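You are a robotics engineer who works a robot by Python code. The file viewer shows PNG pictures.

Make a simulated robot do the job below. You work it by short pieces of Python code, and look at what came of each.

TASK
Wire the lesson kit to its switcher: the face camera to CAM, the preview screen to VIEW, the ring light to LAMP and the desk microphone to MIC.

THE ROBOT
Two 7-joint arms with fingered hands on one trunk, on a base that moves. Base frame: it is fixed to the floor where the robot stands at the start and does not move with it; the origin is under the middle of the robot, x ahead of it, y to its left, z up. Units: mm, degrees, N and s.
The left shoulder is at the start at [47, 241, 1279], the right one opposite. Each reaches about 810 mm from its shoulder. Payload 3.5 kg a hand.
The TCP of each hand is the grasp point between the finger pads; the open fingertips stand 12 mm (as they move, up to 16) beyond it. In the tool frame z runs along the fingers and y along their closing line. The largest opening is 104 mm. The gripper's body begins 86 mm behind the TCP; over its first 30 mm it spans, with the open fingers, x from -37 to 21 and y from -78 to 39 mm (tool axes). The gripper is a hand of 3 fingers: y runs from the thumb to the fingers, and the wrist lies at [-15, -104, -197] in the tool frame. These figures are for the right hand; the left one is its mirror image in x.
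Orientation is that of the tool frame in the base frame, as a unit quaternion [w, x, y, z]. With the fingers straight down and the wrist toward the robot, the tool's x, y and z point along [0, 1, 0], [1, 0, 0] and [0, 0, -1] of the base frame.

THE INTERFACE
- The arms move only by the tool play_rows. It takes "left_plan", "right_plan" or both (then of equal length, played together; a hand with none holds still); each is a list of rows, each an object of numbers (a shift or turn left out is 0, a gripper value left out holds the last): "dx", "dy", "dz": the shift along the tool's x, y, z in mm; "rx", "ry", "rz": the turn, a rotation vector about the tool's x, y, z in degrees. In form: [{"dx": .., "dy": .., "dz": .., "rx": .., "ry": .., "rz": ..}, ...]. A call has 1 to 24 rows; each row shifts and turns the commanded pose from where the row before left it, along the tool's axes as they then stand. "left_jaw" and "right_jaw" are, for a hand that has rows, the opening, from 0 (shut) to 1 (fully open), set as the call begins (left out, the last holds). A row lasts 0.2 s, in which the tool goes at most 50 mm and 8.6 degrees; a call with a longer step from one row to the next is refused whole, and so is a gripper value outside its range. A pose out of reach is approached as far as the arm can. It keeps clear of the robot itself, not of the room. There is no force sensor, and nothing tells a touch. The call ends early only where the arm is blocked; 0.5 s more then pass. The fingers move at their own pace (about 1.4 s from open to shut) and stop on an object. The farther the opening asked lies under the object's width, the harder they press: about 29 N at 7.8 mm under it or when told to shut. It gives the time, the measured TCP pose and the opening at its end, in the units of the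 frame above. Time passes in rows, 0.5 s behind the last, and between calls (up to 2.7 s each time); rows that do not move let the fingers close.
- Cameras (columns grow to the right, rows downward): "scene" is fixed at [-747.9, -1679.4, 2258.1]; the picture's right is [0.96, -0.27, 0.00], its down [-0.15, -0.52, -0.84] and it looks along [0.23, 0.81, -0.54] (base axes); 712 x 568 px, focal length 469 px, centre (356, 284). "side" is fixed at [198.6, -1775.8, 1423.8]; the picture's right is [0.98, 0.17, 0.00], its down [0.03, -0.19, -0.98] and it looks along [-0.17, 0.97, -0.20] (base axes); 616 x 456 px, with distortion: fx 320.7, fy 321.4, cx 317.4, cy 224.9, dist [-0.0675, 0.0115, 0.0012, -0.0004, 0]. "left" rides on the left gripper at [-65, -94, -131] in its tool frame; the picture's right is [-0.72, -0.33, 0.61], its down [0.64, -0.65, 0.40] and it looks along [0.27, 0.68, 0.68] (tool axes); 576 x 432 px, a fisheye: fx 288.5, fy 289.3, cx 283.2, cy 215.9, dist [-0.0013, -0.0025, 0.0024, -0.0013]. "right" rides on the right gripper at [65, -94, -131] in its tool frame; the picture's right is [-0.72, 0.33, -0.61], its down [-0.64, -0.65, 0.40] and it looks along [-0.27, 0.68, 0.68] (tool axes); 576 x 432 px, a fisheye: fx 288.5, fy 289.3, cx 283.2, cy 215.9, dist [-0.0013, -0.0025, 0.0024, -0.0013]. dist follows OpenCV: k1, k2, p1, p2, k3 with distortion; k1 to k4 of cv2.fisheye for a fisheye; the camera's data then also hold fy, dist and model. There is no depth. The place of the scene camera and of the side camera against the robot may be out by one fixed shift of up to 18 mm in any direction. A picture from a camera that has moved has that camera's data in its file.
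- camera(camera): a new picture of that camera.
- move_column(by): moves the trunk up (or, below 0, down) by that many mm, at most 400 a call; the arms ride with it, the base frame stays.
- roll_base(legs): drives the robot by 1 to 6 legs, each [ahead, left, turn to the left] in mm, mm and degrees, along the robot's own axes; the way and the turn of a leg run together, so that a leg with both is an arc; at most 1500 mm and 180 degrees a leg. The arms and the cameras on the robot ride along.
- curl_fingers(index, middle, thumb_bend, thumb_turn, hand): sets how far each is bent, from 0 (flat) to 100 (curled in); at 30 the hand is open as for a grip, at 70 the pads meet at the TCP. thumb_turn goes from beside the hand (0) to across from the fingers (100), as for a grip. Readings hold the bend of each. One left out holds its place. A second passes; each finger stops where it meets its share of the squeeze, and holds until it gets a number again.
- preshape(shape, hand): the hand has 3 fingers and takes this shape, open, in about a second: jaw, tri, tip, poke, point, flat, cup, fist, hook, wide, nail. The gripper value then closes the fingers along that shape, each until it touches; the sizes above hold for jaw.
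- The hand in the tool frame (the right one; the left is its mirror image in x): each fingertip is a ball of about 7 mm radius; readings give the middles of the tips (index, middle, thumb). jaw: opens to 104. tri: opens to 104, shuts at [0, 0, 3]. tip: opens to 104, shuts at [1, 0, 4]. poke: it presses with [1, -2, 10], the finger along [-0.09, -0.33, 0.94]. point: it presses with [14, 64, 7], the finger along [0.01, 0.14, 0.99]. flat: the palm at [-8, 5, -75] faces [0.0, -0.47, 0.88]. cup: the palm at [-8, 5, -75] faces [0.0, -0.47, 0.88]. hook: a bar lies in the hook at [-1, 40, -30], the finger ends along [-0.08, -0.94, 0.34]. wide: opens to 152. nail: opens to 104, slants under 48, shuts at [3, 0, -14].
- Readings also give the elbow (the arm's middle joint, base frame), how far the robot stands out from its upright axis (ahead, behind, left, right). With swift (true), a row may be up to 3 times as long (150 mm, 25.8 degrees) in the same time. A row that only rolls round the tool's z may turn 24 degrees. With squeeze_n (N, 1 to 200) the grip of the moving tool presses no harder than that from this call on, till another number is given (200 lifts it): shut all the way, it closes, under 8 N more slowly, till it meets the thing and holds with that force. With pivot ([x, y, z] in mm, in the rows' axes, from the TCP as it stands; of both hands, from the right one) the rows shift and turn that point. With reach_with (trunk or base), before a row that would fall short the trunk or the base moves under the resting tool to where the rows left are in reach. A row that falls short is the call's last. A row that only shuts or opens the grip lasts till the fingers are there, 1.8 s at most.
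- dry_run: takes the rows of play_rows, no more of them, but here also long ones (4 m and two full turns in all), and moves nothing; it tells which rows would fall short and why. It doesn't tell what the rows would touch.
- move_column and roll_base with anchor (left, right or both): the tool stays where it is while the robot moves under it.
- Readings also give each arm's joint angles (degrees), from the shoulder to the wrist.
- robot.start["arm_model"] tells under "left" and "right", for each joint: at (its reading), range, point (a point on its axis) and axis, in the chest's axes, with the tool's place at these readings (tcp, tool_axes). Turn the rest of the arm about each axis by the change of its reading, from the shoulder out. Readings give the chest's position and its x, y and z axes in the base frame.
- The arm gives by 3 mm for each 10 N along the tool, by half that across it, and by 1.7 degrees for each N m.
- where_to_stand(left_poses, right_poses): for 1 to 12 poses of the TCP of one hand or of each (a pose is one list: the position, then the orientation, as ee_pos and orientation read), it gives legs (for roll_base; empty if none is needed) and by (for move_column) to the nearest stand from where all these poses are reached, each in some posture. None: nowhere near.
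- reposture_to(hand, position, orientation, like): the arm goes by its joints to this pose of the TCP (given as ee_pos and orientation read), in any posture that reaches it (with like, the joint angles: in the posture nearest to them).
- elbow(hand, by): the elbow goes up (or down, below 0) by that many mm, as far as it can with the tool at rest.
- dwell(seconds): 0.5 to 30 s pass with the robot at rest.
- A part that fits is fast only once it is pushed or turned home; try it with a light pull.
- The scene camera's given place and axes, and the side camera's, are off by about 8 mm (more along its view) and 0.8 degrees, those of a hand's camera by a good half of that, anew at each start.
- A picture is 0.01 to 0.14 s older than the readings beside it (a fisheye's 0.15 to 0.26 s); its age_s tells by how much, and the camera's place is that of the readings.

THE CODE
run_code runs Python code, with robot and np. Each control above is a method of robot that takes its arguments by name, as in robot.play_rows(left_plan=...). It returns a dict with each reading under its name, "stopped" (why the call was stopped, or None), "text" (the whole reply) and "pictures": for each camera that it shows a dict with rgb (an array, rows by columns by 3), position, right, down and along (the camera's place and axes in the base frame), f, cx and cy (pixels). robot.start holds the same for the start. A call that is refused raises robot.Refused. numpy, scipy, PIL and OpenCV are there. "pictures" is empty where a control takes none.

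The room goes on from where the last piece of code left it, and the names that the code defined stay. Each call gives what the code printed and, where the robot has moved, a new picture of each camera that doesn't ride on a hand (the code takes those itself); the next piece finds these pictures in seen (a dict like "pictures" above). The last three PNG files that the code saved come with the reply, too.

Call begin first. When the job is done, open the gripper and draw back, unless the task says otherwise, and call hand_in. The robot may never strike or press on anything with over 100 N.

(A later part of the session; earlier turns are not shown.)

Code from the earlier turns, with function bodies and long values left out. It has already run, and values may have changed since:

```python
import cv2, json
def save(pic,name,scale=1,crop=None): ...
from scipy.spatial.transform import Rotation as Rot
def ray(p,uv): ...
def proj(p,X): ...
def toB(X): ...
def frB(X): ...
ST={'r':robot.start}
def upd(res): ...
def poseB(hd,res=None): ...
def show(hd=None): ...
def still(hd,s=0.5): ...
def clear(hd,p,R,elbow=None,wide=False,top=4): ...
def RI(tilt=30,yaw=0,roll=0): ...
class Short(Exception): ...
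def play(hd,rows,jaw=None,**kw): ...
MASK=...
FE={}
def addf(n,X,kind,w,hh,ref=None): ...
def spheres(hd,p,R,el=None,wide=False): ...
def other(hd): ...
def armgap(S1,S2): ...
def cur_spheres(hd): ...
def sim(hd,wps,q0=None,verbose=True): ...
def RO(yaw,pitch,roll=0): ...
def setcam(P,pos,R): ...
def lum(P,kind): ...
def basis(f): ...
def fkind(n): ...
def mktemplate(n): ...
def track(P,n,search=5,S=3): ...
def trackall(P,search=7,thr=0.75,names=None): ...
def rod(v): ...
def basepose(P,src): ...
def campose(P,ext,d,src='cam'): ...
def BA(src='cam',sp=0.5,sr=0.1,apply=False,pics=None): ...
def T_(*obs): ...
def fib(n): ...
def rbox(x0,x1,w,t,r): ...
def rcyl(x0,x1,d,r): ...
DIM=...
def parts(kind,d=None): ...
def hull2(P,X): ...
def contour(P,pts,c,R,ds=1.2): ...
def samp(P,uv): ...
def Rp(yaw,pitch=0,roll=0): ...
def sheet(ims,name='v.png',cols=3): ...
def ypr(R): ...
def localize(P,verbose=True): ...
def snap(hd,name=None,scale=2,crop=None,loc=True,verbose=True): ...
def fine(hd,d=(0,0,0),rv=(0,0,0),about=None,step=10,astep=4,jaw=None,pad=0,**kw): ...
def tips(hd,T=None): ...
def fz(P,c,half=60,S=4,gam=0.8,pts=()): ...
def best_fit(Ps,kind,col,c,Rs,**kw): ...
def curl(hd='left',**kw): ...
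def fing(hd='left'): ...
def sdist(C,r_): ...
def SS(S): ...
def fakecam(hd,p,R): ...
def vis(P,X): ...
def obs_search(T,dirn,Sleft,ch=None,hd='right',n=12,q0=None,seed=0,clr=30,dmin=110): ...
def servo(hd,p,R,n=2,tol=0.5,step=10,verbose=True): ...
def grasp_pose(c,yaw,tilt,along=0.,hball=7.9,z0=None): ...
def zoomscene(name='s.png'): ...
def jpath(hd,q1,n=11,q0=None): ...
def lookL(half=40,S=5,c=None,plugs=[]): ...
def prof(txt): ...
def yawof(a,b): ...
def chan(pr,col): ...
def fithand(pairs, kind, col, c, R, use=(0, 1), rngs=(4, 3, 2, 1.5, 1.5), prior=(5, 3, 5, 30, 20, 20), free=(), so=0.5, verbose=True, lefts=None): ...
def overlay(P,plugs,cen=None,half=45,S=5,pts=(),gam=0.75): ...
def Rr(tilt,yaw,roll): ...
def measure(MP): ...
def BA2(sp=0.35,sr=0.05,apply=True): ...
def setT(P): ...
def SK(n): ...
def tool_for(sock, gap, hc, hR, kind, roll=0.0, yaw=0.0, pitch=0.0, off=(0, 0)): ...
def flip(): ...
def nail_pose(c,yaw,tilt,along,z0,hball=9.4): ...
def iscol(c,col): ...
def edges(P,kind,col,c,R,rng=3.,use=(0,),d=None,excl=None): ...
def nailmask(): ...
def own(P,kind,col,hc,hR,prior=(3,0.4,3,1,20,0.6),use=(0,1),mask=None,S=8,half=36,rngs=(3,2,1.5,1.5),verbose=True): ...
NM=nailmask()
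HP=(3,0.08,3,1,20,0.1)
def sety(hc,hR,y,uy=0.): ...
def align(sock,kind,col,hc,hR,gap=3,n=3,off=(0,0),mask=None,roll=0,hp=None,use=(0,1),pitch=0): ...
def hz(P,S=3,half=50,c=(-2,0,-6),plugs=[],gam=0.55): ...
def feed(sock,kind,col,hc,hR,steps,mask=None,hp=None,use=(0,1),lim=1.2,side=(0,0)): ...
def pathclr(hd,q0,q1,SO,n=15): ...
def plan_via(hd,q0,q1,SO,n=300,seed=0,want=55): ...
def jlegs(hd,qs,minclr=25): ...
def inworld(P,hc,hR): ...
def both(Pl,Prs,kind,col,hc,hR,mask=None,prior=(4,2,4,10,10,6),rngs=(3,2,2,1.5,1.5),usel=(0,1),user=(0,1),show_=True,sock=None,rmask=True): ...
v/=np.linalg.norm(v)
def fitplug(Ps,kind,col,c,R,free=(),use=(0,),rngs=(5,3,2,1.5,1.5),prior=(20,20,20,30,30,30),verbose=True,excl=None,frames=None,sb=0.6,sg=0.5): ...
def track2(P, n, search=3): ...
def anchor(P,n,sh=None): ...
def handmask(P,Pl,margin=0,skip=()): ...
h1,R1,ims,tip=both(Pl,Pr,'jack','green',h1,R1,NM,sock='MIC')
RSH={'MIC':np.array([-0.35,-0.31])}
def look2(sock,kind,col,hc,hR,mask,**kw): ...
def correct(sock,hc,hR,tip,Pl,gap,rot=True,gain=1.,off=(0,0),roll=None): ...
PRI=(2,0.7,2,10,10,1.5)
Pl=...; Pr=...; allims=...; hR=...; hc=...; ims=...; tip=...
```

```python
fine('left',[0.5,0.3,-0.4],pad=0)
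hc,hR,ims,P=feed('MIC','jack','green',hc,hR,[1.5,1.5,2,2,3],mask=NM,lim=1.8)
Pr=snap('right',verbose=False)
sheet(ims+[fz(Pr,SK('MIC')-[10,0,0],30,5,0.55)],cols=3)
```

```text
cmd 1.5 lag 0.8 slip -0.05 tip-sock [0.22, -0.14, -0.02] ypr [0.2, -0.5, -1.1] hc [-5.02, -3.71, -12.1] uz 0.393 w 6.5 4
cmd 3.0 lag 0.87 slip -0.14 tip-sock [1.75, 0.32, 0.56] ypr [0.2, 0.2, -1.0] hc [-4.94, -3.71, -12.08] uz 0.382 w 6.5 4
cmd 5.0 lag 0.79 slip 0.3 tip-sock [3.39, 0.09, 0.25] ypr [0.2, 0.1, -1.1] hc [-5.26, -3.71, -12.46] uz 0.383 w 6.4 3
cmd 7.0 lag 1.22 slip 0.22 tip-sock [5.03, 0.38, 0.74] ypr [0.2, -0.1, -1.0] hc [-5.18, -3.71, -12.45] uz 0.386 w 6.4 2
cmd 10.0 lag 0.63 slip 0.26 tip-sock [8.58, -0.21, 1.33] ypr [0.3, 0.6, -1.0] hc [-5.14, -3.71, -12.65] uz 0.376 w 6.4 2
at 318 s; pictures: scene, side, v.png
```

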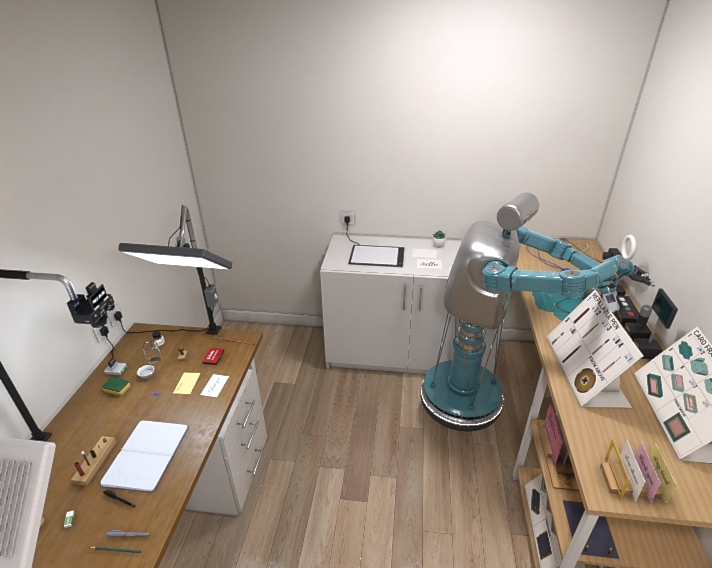

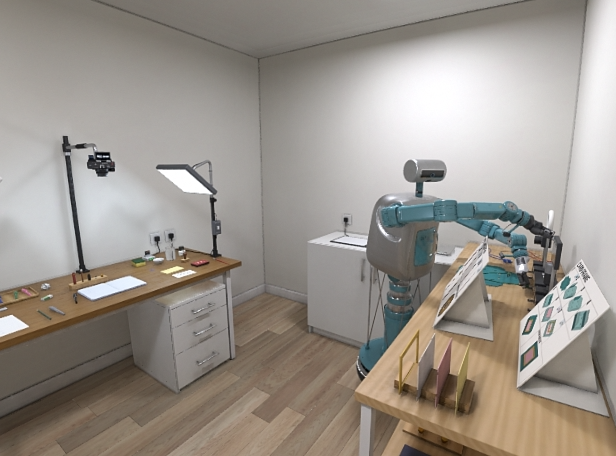

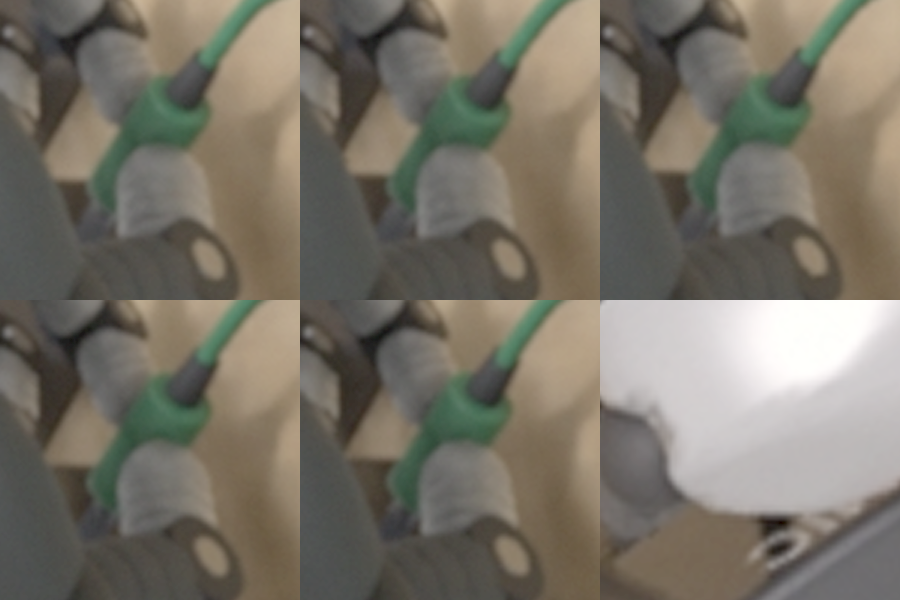

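```python
fine('left',[0,0,-0.6])
hc,hR,ims,P=feed('MIC','jack','green',hc,hR,[3,3,3,2,2],mask=NM,lim=2.0)
save(P,'l.png',2); fing(); show('left')
```

```text
cmd 3 lag 2.87 slip -0.01 tip-sock [8.78, -1.67, -1.13] ypr [0.0, -2.0, -1.1] hc [-5.2, -3.72, -12.49] uz 0.417 w 6.0 2
resistance
nail [75.0, 100.0, 50.0, 100.0] [[-3.6, 8.4, -13.1], [7.8, -3.1, -59.2], [-5.8, -14.7, -15.0]] 6.0
left B [951.   71.8 871.1] x [0.923, 0.009, 0.386] y [0.01, -1.0, -0.001] z [0.386, 0.005, -0.923] w 6.0 J [76.8, 21.1, -72.6, 75.6, 65.5, -50.4, -31.9] elbow [ 744.2  416.4 1055.2]
t 320.0 baseB [325.9 185.8] hdg -13.7 chest [ 383.3  170.8 1163.4] tilt 9.4 [-257.0, 497.0]
at 320 s; pictures: scene, side, l.png
```

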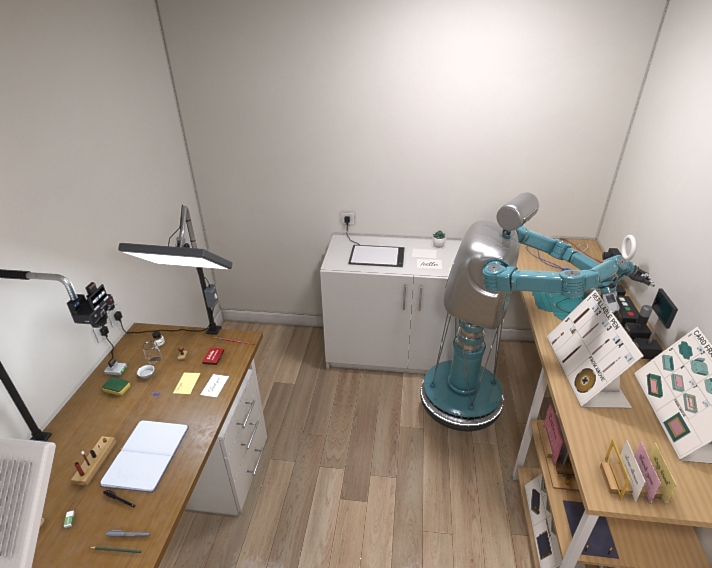

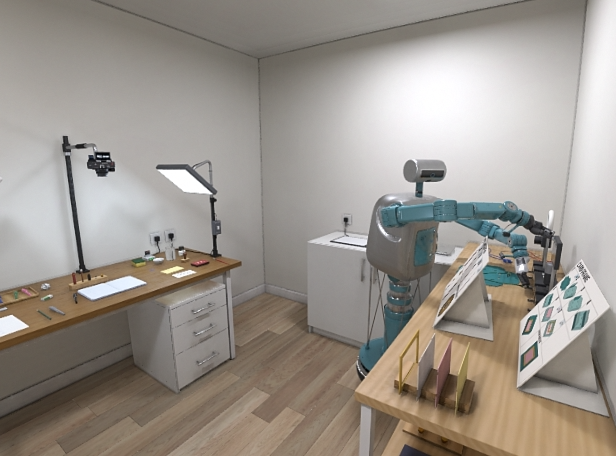

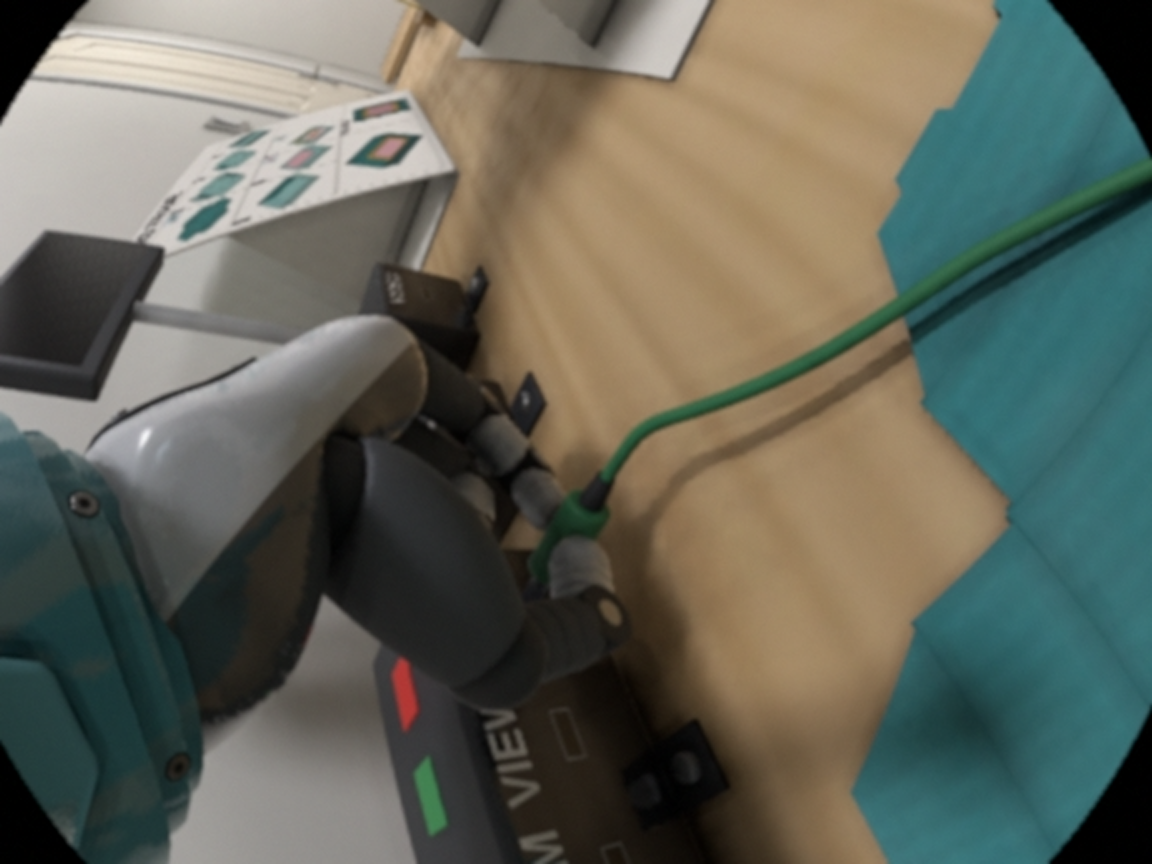

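```python
def st(tag='',sock='MIC',kind='jack',col='green',mask=None,use=(0,)):
    global hc,hR
    P=snap('left',verbose=False); hc,hR,im=own(P,kind,col,hc,hR,HP,mask=NM if mask is None else mask,use=use,verbose=False)
    cw,Rw=inworld(P,hc,hR); tip=cw+Rw@[DIM[kind]['L']/2+DIM[kind]['PL'],0,0]; f_=np.array(ST['r']['left_fingertips'])
    print(tag,'tcp',P['T'][0].round(1).tolist(),'body-axis',(cw-SK(sock))[1:].round(2).tolist(),'depth',round(tip[0]-SK(sock)[0],2),'ypr',ypr(Rw),'hc',hc.round(1).tolist(),'fx',f_[[0,2],0].tolist(),'w',ST['r']['left_width'],len(P['obs']))
    return P
P=st('now')
fine('left',[0,1.5,0],pad=1); P=st('left1.5')
fine('left',[0,1.0,0],pad=1); P=st('left1')
fine('left',[2,0.5,0],pad=1); P=st('fwd2')
```

```text
now tcp [950.5, 72.2, 870.7] body-axis [-1.68, 0.47] depth 8.61 ypr [0.0, -1.4, -1.1] hc [-5.3, -3.7, -12.6] fx [-3.6, -5.8] w 6.0 2
left1.5 tcp [950.5, 72.5, 870.6] body-axis [-1.29, 1.02] depth 8.51 ypr [-0.0, -0.9, -1.0] hc [-5.2, -3.7, -13.3] fx [-2.9, -5.8] w 7.0 2
left1 tcp [951.6, 74.4, 870.6] body-axis [0.53, 1.56] depth 9.57 ypr [0.0, 0.9, -1.1] hc [-5.0, -3.7, -13.7] fx [-2.9, -4.5] w 7.1 2
fwd2 tcp [953.1, 76.2, 870.8] body-axis [2.32, 2.21] depth 11.32 ypr [0.1, 3.4, -1.1] hc [-4.5, -3.7, -14.0] fx [-2.9, -3.8] w 7.2 1
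at 322 s; pictures: scene, side
```

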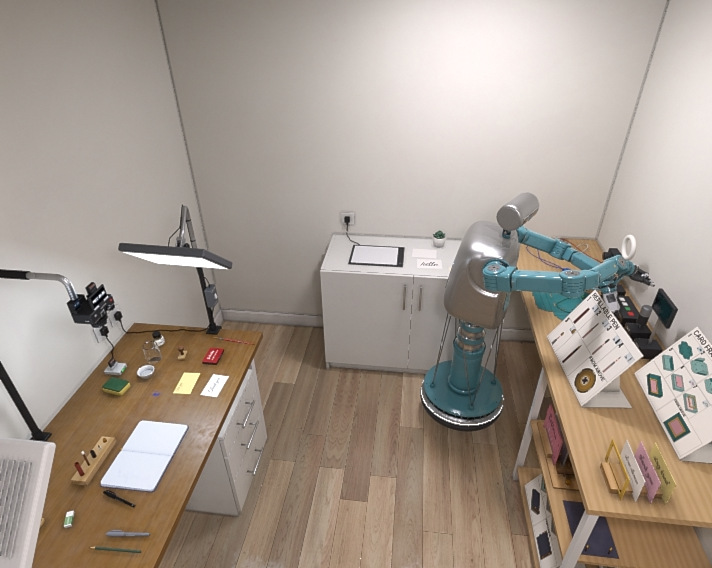

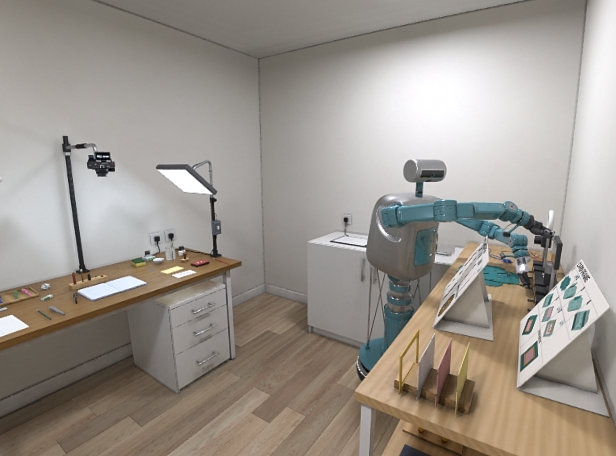

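```python
def depth(P,sock,kind,col,d0,mask=None,roll=0.,use=(0,)):
    P['ex']=mask; L=DIM[kind]['L']/2+DIM[kind]['PL']
    c,R,_=fitplug([P],kind,col,SK(sock)+[d0-L,0,0],Rp(0,0,roll),prior=(3,0.4,0.4,2,1.5,1.5),use=use,rngs=(4,3,2,1.5),verbose=False)
    return c[0]+L-SK(sock)[0],c,R
def push(sock,kind,col,d0,bz,steps,mask=None,lim=3.0,gain=0.7):
    P=snap('left',verbose=False); a0=P['T'][0][0]; cmd=0; ims=[]
    for s in steps:
        e=np.array(bz)-P['T'][0][1:]
        res=fine('left',[s,*np.clip(e*gain,-1.5,1.5)],step=1.5,pad=1); cmd+=s; P=snap('left',verbose=False)
        d0,c,R=depth(P,sock,kind,col,d0+(P['T'][0][0]-a0 if not ims else P['T'][0][0]-al),mask); al=P['T'][0][0]; lag=cmd-(al-a0); f_=np.array(ST['r']['left_fingertips'])
        ims.append(overlay(P,[(kind,c,R)],cen=P['T'][0]+P['T'][1]@[0,0,-6.],half=50,S=3,gam=0.55))
        print('cmd',round(cmd,1),'lag',round(lag,2),'depth',round(d0,2),'tcp',P['T'][0].round(1).tolist(),'plug in hand',(P['T'][1].T@(c-P['T'][0])).round(1).tolist(),'fx',f_[[0,2],0].tolist(),'w',ST['r']['left_width'],len(P['obs']))
        if res['stopped'] or lag>lim: print('resistance'); break
    return d0,ims,P
d0,ims,P=push('MIC','jack','green',11.3,(74.0,871.0),[1,2,2,2,2,2],NM,lim=2.5)
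sheet(ims)
```

```text
cmd 1 lag -0.27 depth 14.1 tcp [954.3, 75.3, 870.1] plug in hand [-3.8, -2.2, -12.2] fx [-2.9, -4.2] w 7.2 1
cmd 3 lag 1.11 depth 13.98 tcp [955.0, 74.5, 870.2] plug in hand [-4.3, -2.5, -12.7] fx [-3.4, -4.2] w 7.5 1
cmd 5 lag 0.39 depth 17.57 tcp [957.7, 74.6, 871.1] plug in hand [-3.7, -2.1, -12.1] fx [-3.4, -4.7] w 7.6 1
cmd 7 lag 1.67 depth 17.59 tcp [958.4, 74.3, 870.7] plug in hand [-4.3, -2.5, -12.5] fx [-3.9, -4.7] w 7.8 1
cmd 9 lag 2.4 depth 17.91 tcp [959.7, 73.9, 870.6] plug in hand [-5.1, -3.0, -12.8] fx [-2.5, -4.7] w 7.8 1
cmd 11 lag 1.47 depth 19.5 tcp [962.6, 73.5, 870.0] plug in hand [-6.2, -3.5, -13.7] fx [-4.5, -4.7] w 7.5 1
at 327 s; pictures: scene, side, v.png
```

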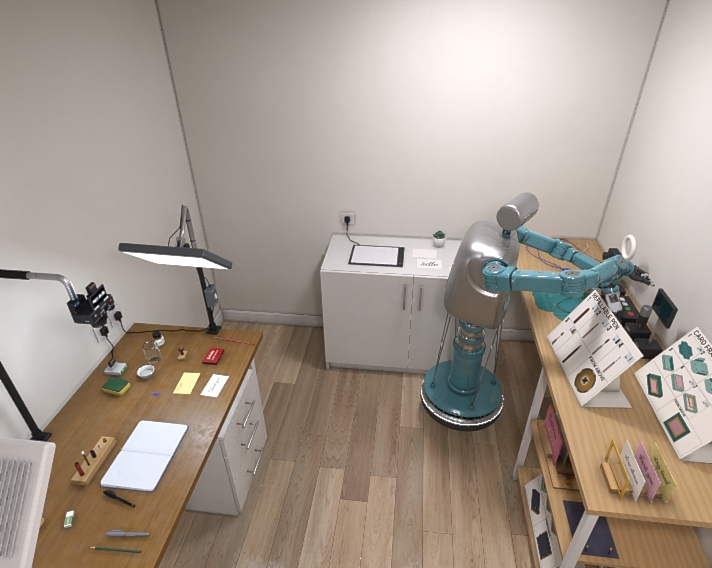

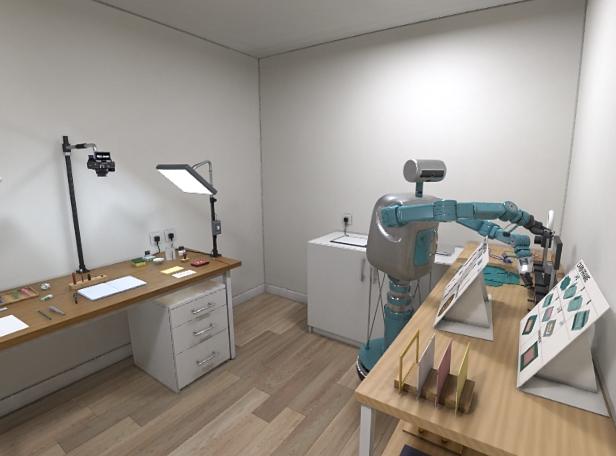

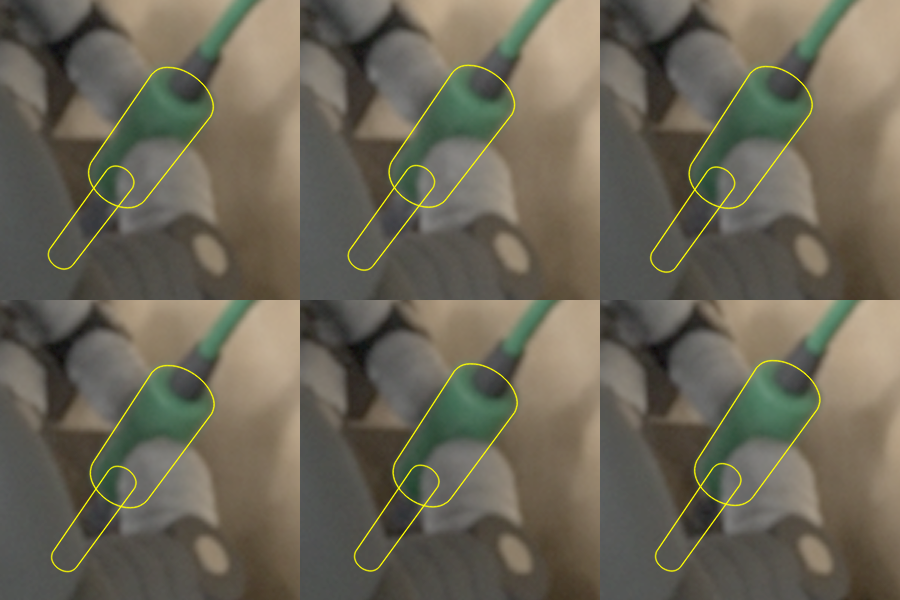

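```python
fine('left',[-2.5,0,0],pad=1)
play('left',[{}],jaw=0.24); fing()
fine('left',[-25,0,25],step=8); still('left'); Pa=snap('left'); d0,c,R=depth(Pa,'MIC','jack','green',19.5); print(d0,ypr(R))
upd(robot.preshape(shape='tip',hand='left')); play('left',[{}],jaw=0.25); still('left')
Pb=snap('left','l.png'); Pr=snap('right',verbose=False); anchor(Pr,'MIC',RSH['MIC'])
d0,c,R=depth(Pb,'MIC','jack','green',d0); print(d0,ypr(R))
sheet([overlay(P,[('jack',c,R)],half=40,S=5,gam=0.55) for P in(Pa,Pb,Pr)])
```

```text
nail [71.0, 95.0, 50.0, 100.0] [[-1.8, 20.2, -13.4], [7.6, -3.5, -50.1], [-2.6, -21.7, -14.9]] 24.9
 loc 177 ['wVIEW', 'VIEW'] d [0.63, 0.16, 0.39, -0.01, -0.03, 0.02] res 0.03
18.984927329355287 [0.7, -0.5, 0.0]
 loc 178 ['wVIEW', 'VIEW'] d [0.57, 0.15, 0.38, -0.01, -0.03, 0.02] res 0.03
18.94546112923399 [-1.0, 0.9, 0.0]
at 334 s; pictures: scene, side, l.png, v.png
```

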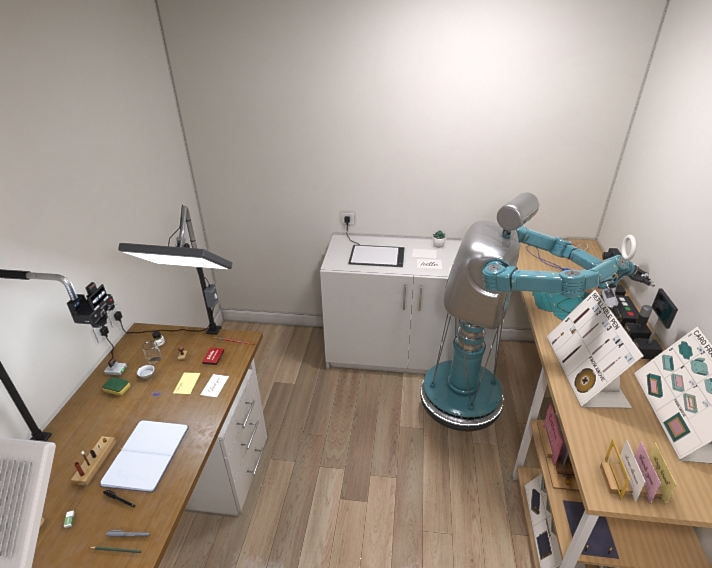

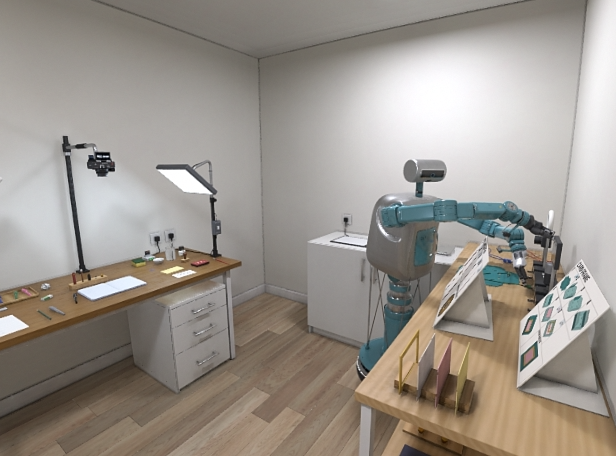

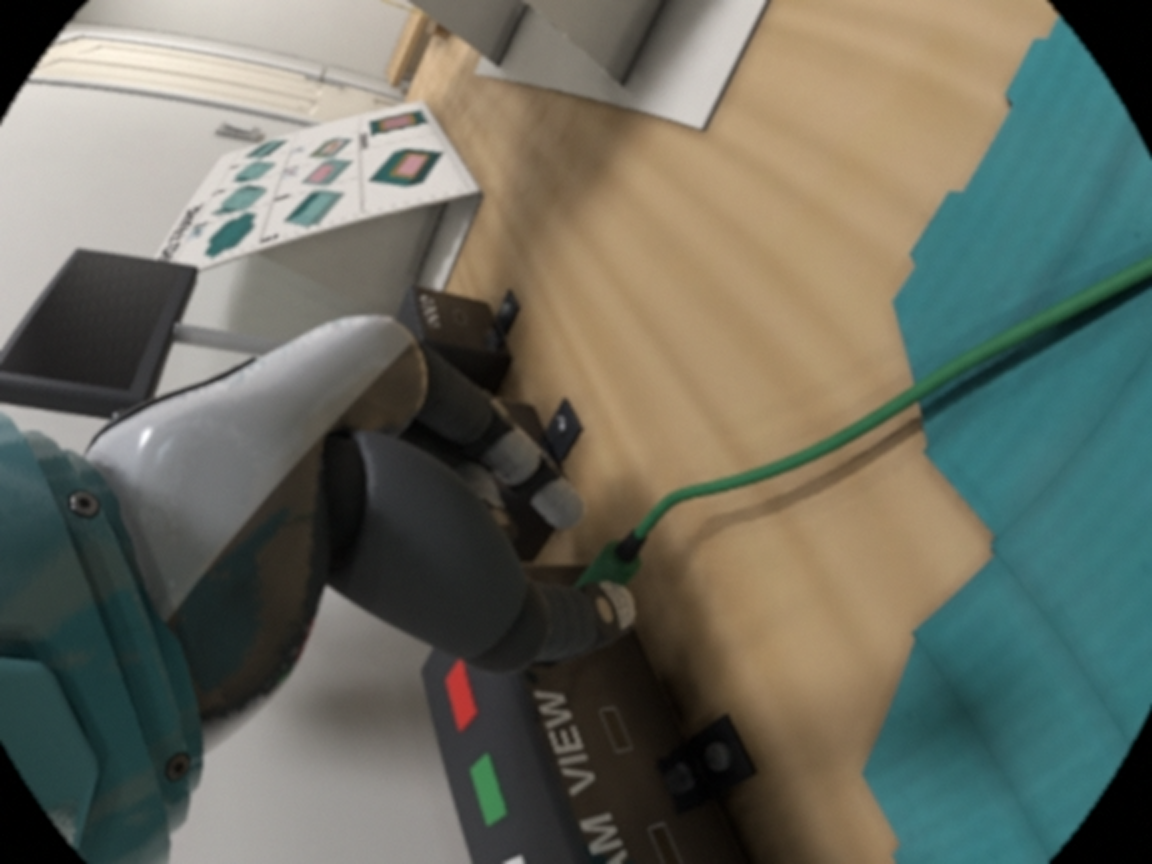

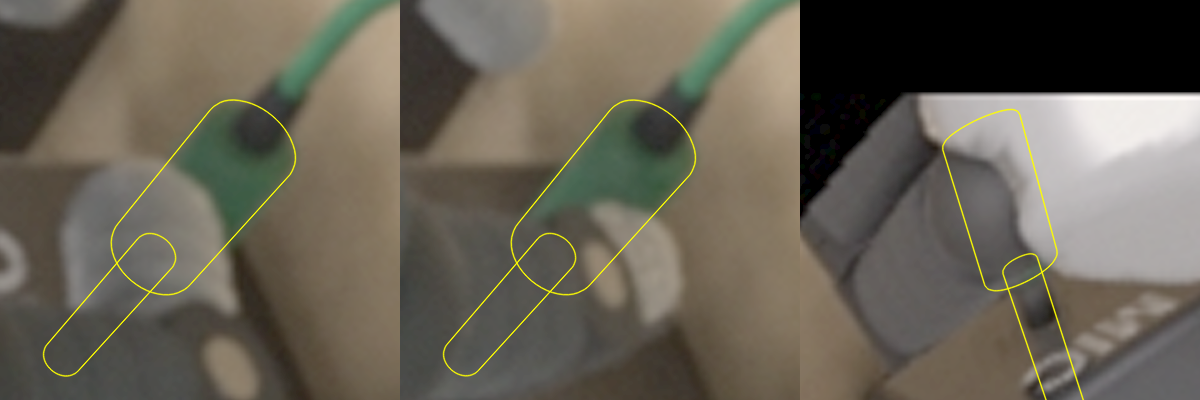

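```python
import inspect
show(); fing()
Pl=snap('left','l.png'); Pr=snap('right','r.png')
d0,c,R=depth(Pl,'MIC','jack','green',19.); print(d0,c,ypr(R), tips('left',Pl['T']))
sheet([overlay(Pl,[('jack',c,R)],half=70,S=4),overlay(Pr,[('jack',c,R)],half=40,S=7)],'v.png')
```

```text
left B [937.4  74.4 896.6] x [0.923, 0.013, 0.385] y [0.015, -1.0, -0.002] z [0.385, 0.008, -0.923] w 25.0 J [78.2, 23.1, -71.6, 81.7, 64.1, -54.2, -27.3] elbow [ 744.3  424.9 1062.4]
right B [1029.    33.5 1115.3] x [-0.415, -0.005, -0.91] y [0.27, 0.954, -0.128] z [0.869, -0.299, -0.395] w 14.1 J [112.6, 14.2, -99.4, 74.0, 58.7, -30.6, -31.0] elbow [ 619.4 -180.5 1220.9]
t 333.9 baseB [326.  185.9] hdg -13.7 chest [ 383.1  170.6 1164. ] tilt 9.4 [-257.0, 497.0]
tip [59.0, 93.0, 60.0, 100.0] [[-0.4, 19.6, 5.0], [9.6, -3.7, -46.7], [0.5, -20.9, 3.8]] 25.0
 loc 180 ['wVIEW', 'VIEW'] d [0.57, 0.15, 0.38, -0.01, -0.03, 0.02] res 0.03
 loc 181 ['wMIC', 'btn0'] d [-0.98, 0.7, -0.29, 0.03, 0.05, 0.01] res 0.11
19.173986870149065 [951.2  76.8 880.3] [-1.1, 1.0, 0.0] [[940.   54.7 892. ]
 [929.   77.7 943.6]
 [939.8  95.2 893.5]]
at 334 s; pictures: l.png, r.png, v.png
```

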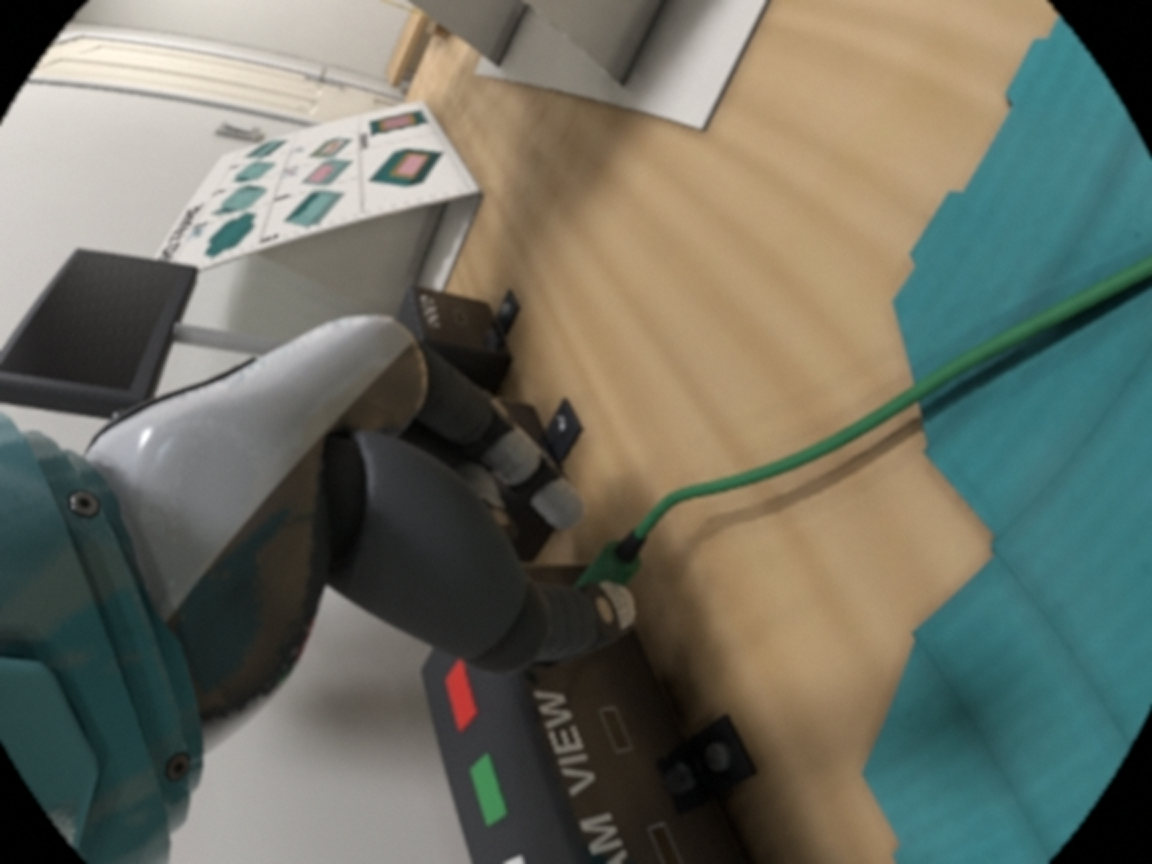

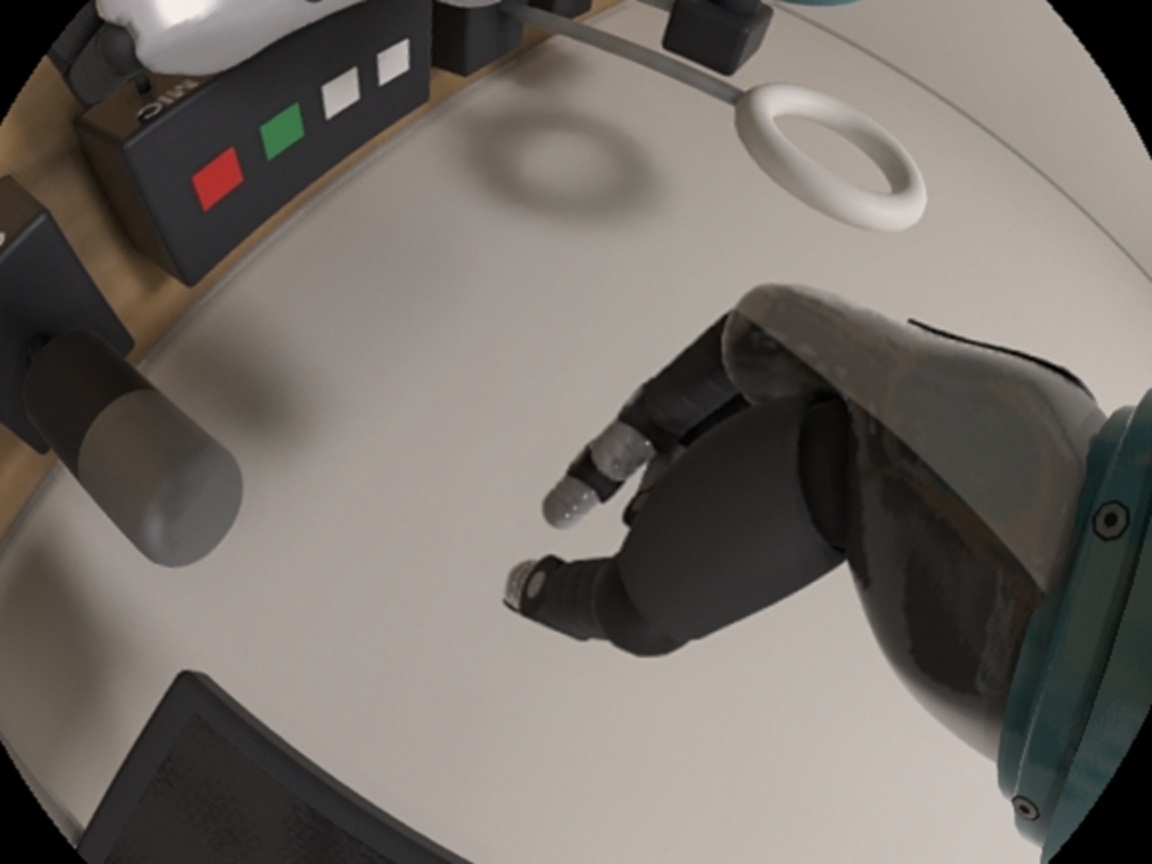

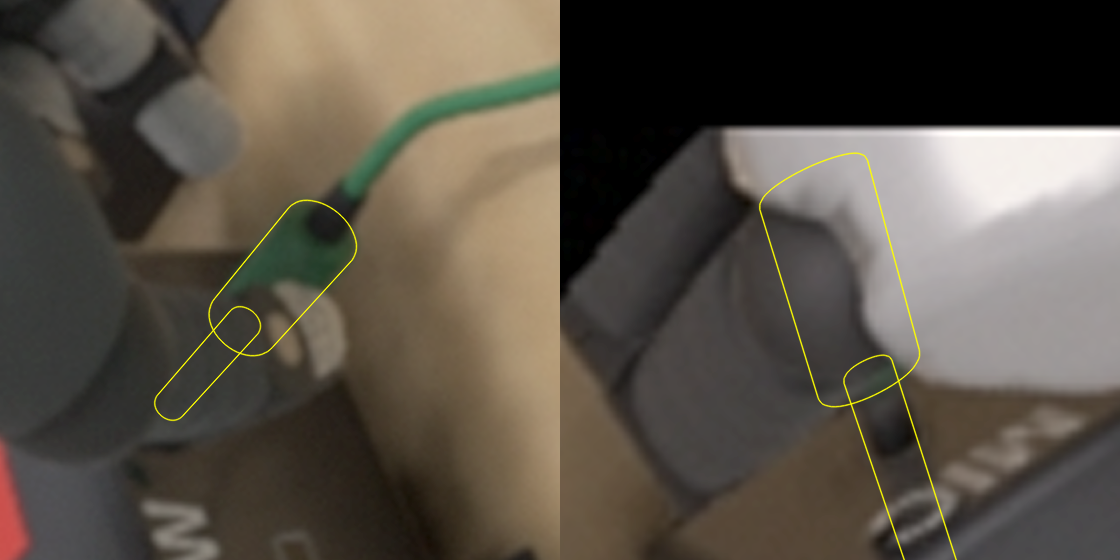

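```python
R_=RI(23,0); pt=np.array([947.5,77.45,879.8])-R_@np.array([-0.2,-0.6,3.9])
print(pt, clear('left',pt+[11,0,0],R_))
P=servo('left',pt,R_,n=3,tol=0.5)
print(tips('left',P['T']))
play('left',[{}],jaw=0.,squeeze_n=25); still('left'); fing()
P=snap('left'); d0,c,R=depth(P,'MIC','jack','green',19.2); print(d0,c,ypr(R),P['T'][0], tips('left',P['T']))
sheet([overlay(P,[('jack',c,R)],half=70,S=4)],'v.png')
```

```text
[946.2  76.9 883.5] [('sw', (16, 11)), ('micbox', (37, 10)), ('table', (39, 11)), ('mic', (60, 8))]
  servo err [7.96, 2.6, -13.3] [-0.15, -0.31, -0.85] 2
  servo err [-0.53, 0.54, 1.13] [-0.09, -0.29, 0.07] 2
  servo err [0.14, -0.7, -1.5] [0.37, 0.33, -0.0] 3
  servo err [-0.26, 0.85, -0.09] [-0.24, 0.16, 0.04] 2
[[948.   56.4 878.7]
 [936.9  79.5 930.3]
 [948.4  96.9 880.4]]
tip [67.0, 100.0, 66.0, 100.0] [[-0.5, 9.6, 4.3], [8.4, -3.6, -56.7], [-0.5, -12.0, 2.4]] 5.6
 loc 186 ['wVIEW', 'VIEW'] d [0.11, 0.09, -0.02, 0.0, -0.0, 0.01] res 0.02
19.05278830626935 [951.1  77.4 879.9] [-0.4, 0.4, 0.0] [946.8  76.4 883.2] [[948.1  66.8 879. ]
 [932.3  79.8 938.6]
 [947.3  88.4 880.8]]
at 338 s; pictures: scene, side, v.png
```

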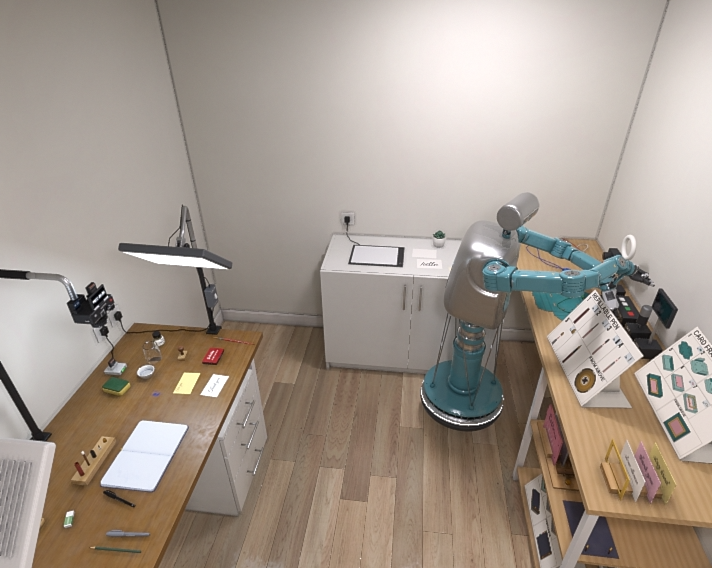

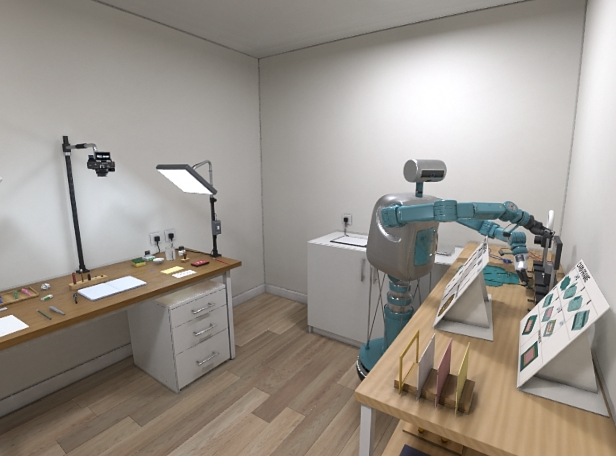

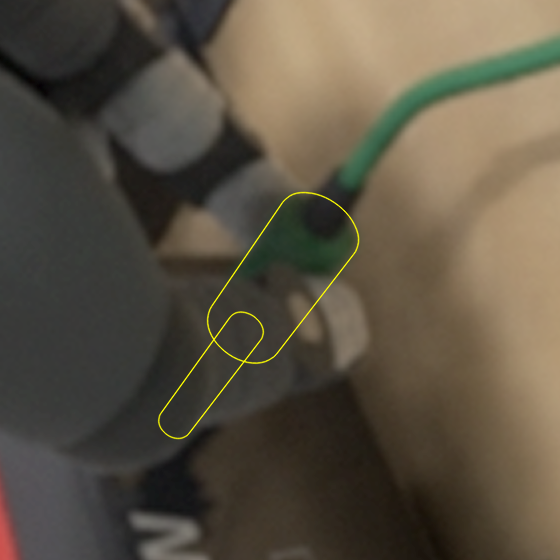

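```python
d0,ims,P=push('MIC','jack','green',19.05,(76.5,883.2),[2,2,2,2,2],lim=4.0)
sheet(ims,'v.png',cols=3)
```

```text
cmd 2 lag 1.94 depth 18.68 tcp [946.9, 75.9, 883.2] plug in hand [2.3, -1.2, 4.3] fx [-0.5, -1.6] w 5.6 2
cmd 4 lag 3.51 depth 18.19 tcp [947.3, 75.9, 883.1] plug in hand [1.5, -1.3, 3.9] fx [-1.3, -1.6] w 5.7 3
cmd 6 lag 3.8 depth 19.46 tcp [949.0, 75.4, 882.5] plug in hand [1.3, -1.8, 3.2] fx [-1.3, -0.8] w 5.7 2
cmd 8 lag 5.22 depth 19.74 tcp [949.6, 75.7, 882.9] plug in hand [0.9, -1.5, 3.5] fx [-1.3, -2.1] w 5.7 2
resistance
at 341 s; pictures: scene, side, v.png
```

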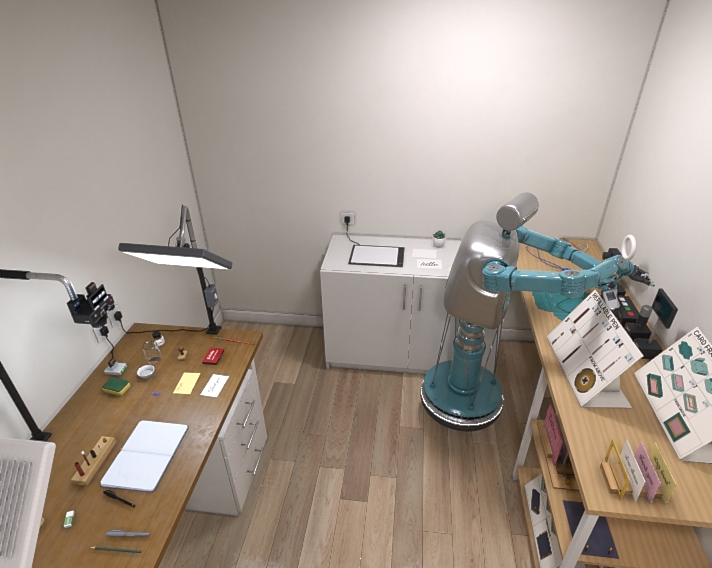

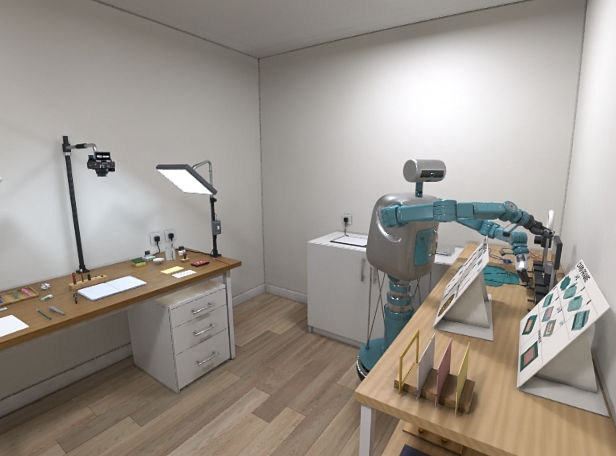

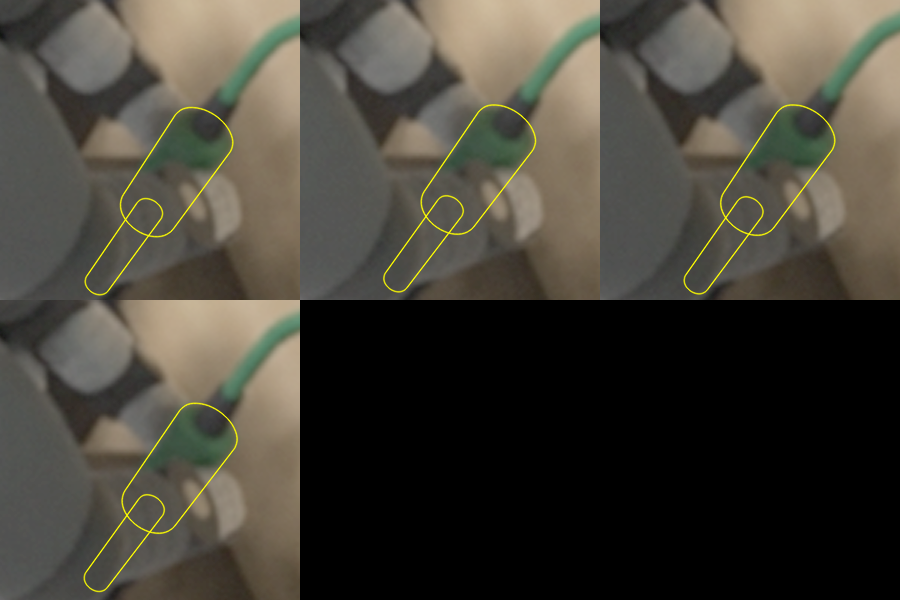

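```python
def probe(moves,sock='MIC',kind='jack',col='green',d0=19.5,mask=None):
    ims=[]
    for m in moves:
        res=fine('left',m,step=1.5,pad=1); P=snap('left',verbose=False); d0,c,R=depth(P,sock,kind,col,d0,mask)
        print(m,'depth',round(d0,2),'tcp',P['T'][0].round(1).tolist(),'raw',poseB('left')[0].round(1).tolist(),'rot',np.degrees(Rot.from_matrix(P['T'][1]@R_.T).as_rotvec()).round(1).tolist(),'f',np.array(ST['r']['left_fingertips'])[[0,2]].tolist(),'ypr',ypr(R))
        ims.append(overlay(P,[(kind,c,R)],cen=P['T'][0]+P['T'][1]@[0,0,-6.],half=50,S=3,gam=0.55))
        if res['stopped']: break
    return d0,ims
d0,ims=probe([(0,0,0),(0,1,0),(0,1,0),(0,0,1),(0,0,-1),(0,0,-1)])
sheet(ims)
```

```text
(0, 0, 0) depth 20.02 tcp [949.7, 75.8, 883.1] raw [949.6, 74.6, 882.3] rot [0.1, 0.3, -0.4] f [[-1.3, 9.8, 3.5], [-2.1, -12.3, 2.6]] ypr [0.3, -0.2, 0.0]
(0, 1, 0) depth 20.13 tcp [948.9, 76.5, 883.9] raw [949.4, 77.0, 883.5] rot [0.1, 0.3, -0.3] f [[-1.3, 9.8, 3.5], [-0.5, -13.1, 3.4]] ypr [0.6, -0.6, 0.0]
(0, 1, 0) depth 20.43 tcp [948.9, 77.0, 884.1] raw [949.4, 77.4, 883.6] rot [0.1, 0.3, -0.3] f [[-1.3, 9.8, 3.5], [-1.3, -12.2, 2.9]] ypr [0.0, 0.1, -0.0]
(0, 0, 1) depth 20.87 tcp [948.8, 77.2, 884.2] raw [949.4, 77.4, 883.6] rot [0.1, 0.3, -0.3] f [[-1.3, 9.8, 3.5], [-1.3, -12.2, 2.9]] ypr [-0.1, 0.1, 0.0]
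(0, 0, -1) depth 21.19 tcp [949.6, 76.9, 883.6] raw [949.4, 77.6, 883.2] rot [0.1, 0.2, -0.4] f [[-1.3, 9.8, 3.5], [-1.3, -12.2, 2.9]] ypr [-0.2, 0.1, 0.0]
(0, 0, -1) depth 20.7 tcp [949.5, 77.1, 883.2] raw [949.4, 77.6, 883.1] rot [0.1, 0.2, -0.4] f [[-1.3, 9.8, 3.5], [-1.3, -12.2, 2.9]] ypr [-1.2, 1.1, 0.0]
at 344 s; pictures: scene, side, v.png
```

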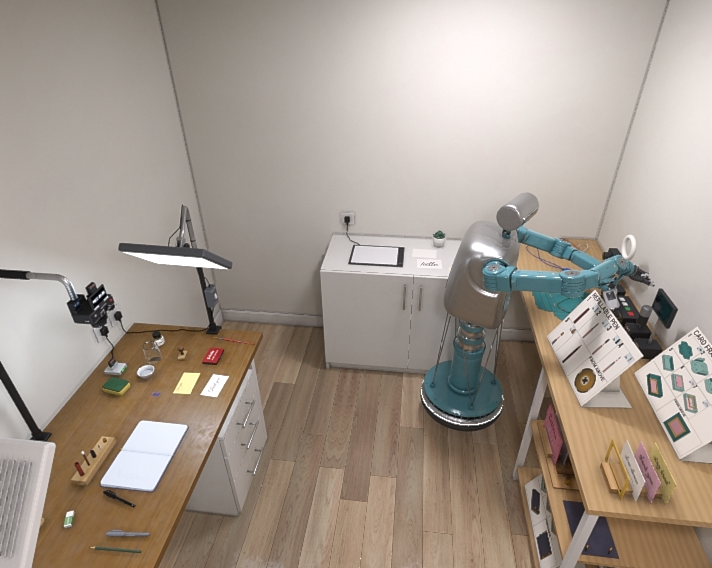

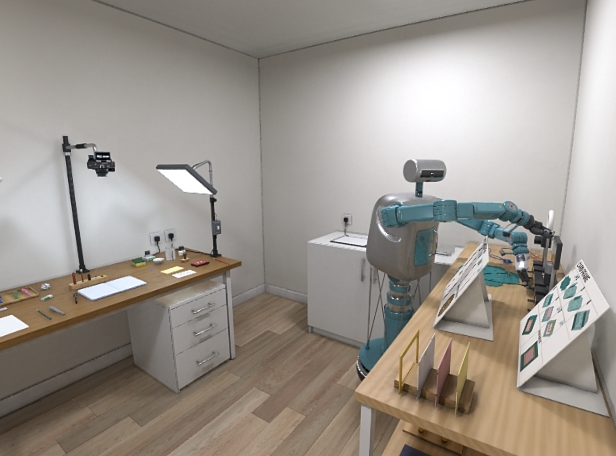

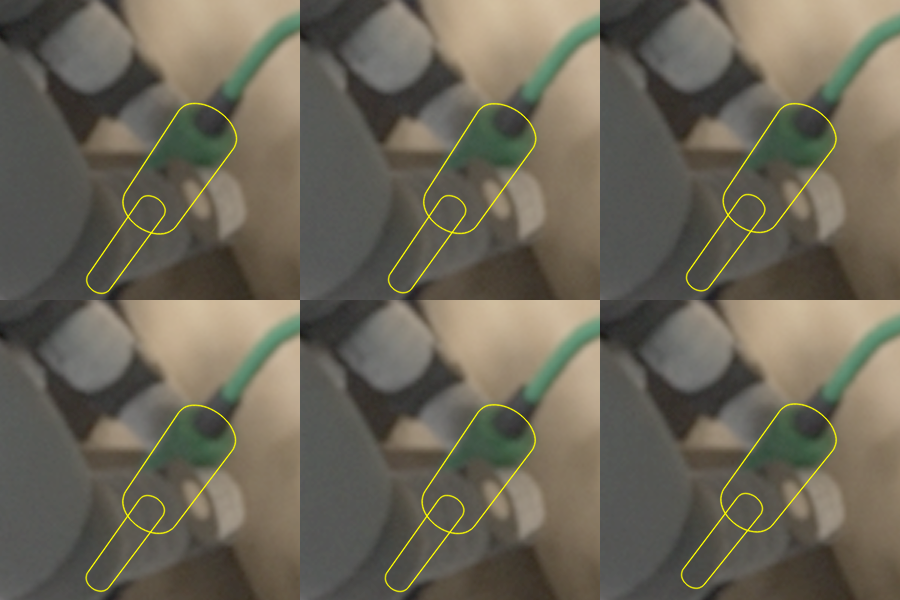

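```python
d0,ims=probe([(1.5,0.3,0),(1.5,0.5,0),(1.5,0.3,0)],d0=20.7)
Pr=snap('right'); ims.append(fz(Pr,SK('MIC')-[10,0,0],half=30,S=5))
sheet(ims,cols=4)
```

```text
(1.5, 0.3, 0) depth 20.62 tcp [949.6, 77.2, 882.9] raw [949.6, 77.6, 883.0] rot [0.1, 0.3, -0.5] f [[-1.3, 9.8, 3.5], [-1.3, -12.2, 2.9]] ypr [-0.8, 0.8, 0.0]
(1.5, 0.5, 0) depth 21.26 tcp [950.4, 77.2, 883.3] raw [950.9, 76.0, 883.3] rot [0.0, 0.4, -0.5] f [[-1.3, 9.8, 3.5], [-1.3, -12.2, 2.9]] ypr [-0.9, 0.8, 0.0]
(1.5, 0.3, 0) depth 23.66 tcp [952.9, 77.2, 882.9] raw [952.7, 76.6, 882.9] rot [-0.1, 0.4, -0.5] f [[-1.6, 9.6, 3.6], [-1.3, -12.2, 2.9]] ypr [-0.9, 0.7, 0.0]
 loc 201 ['btn0'] d [-0.29, 0.97, 0.12, 0.04, 0.01, 0.06] res 0.23
at 346 s; pictures: scene, side, v.png
```

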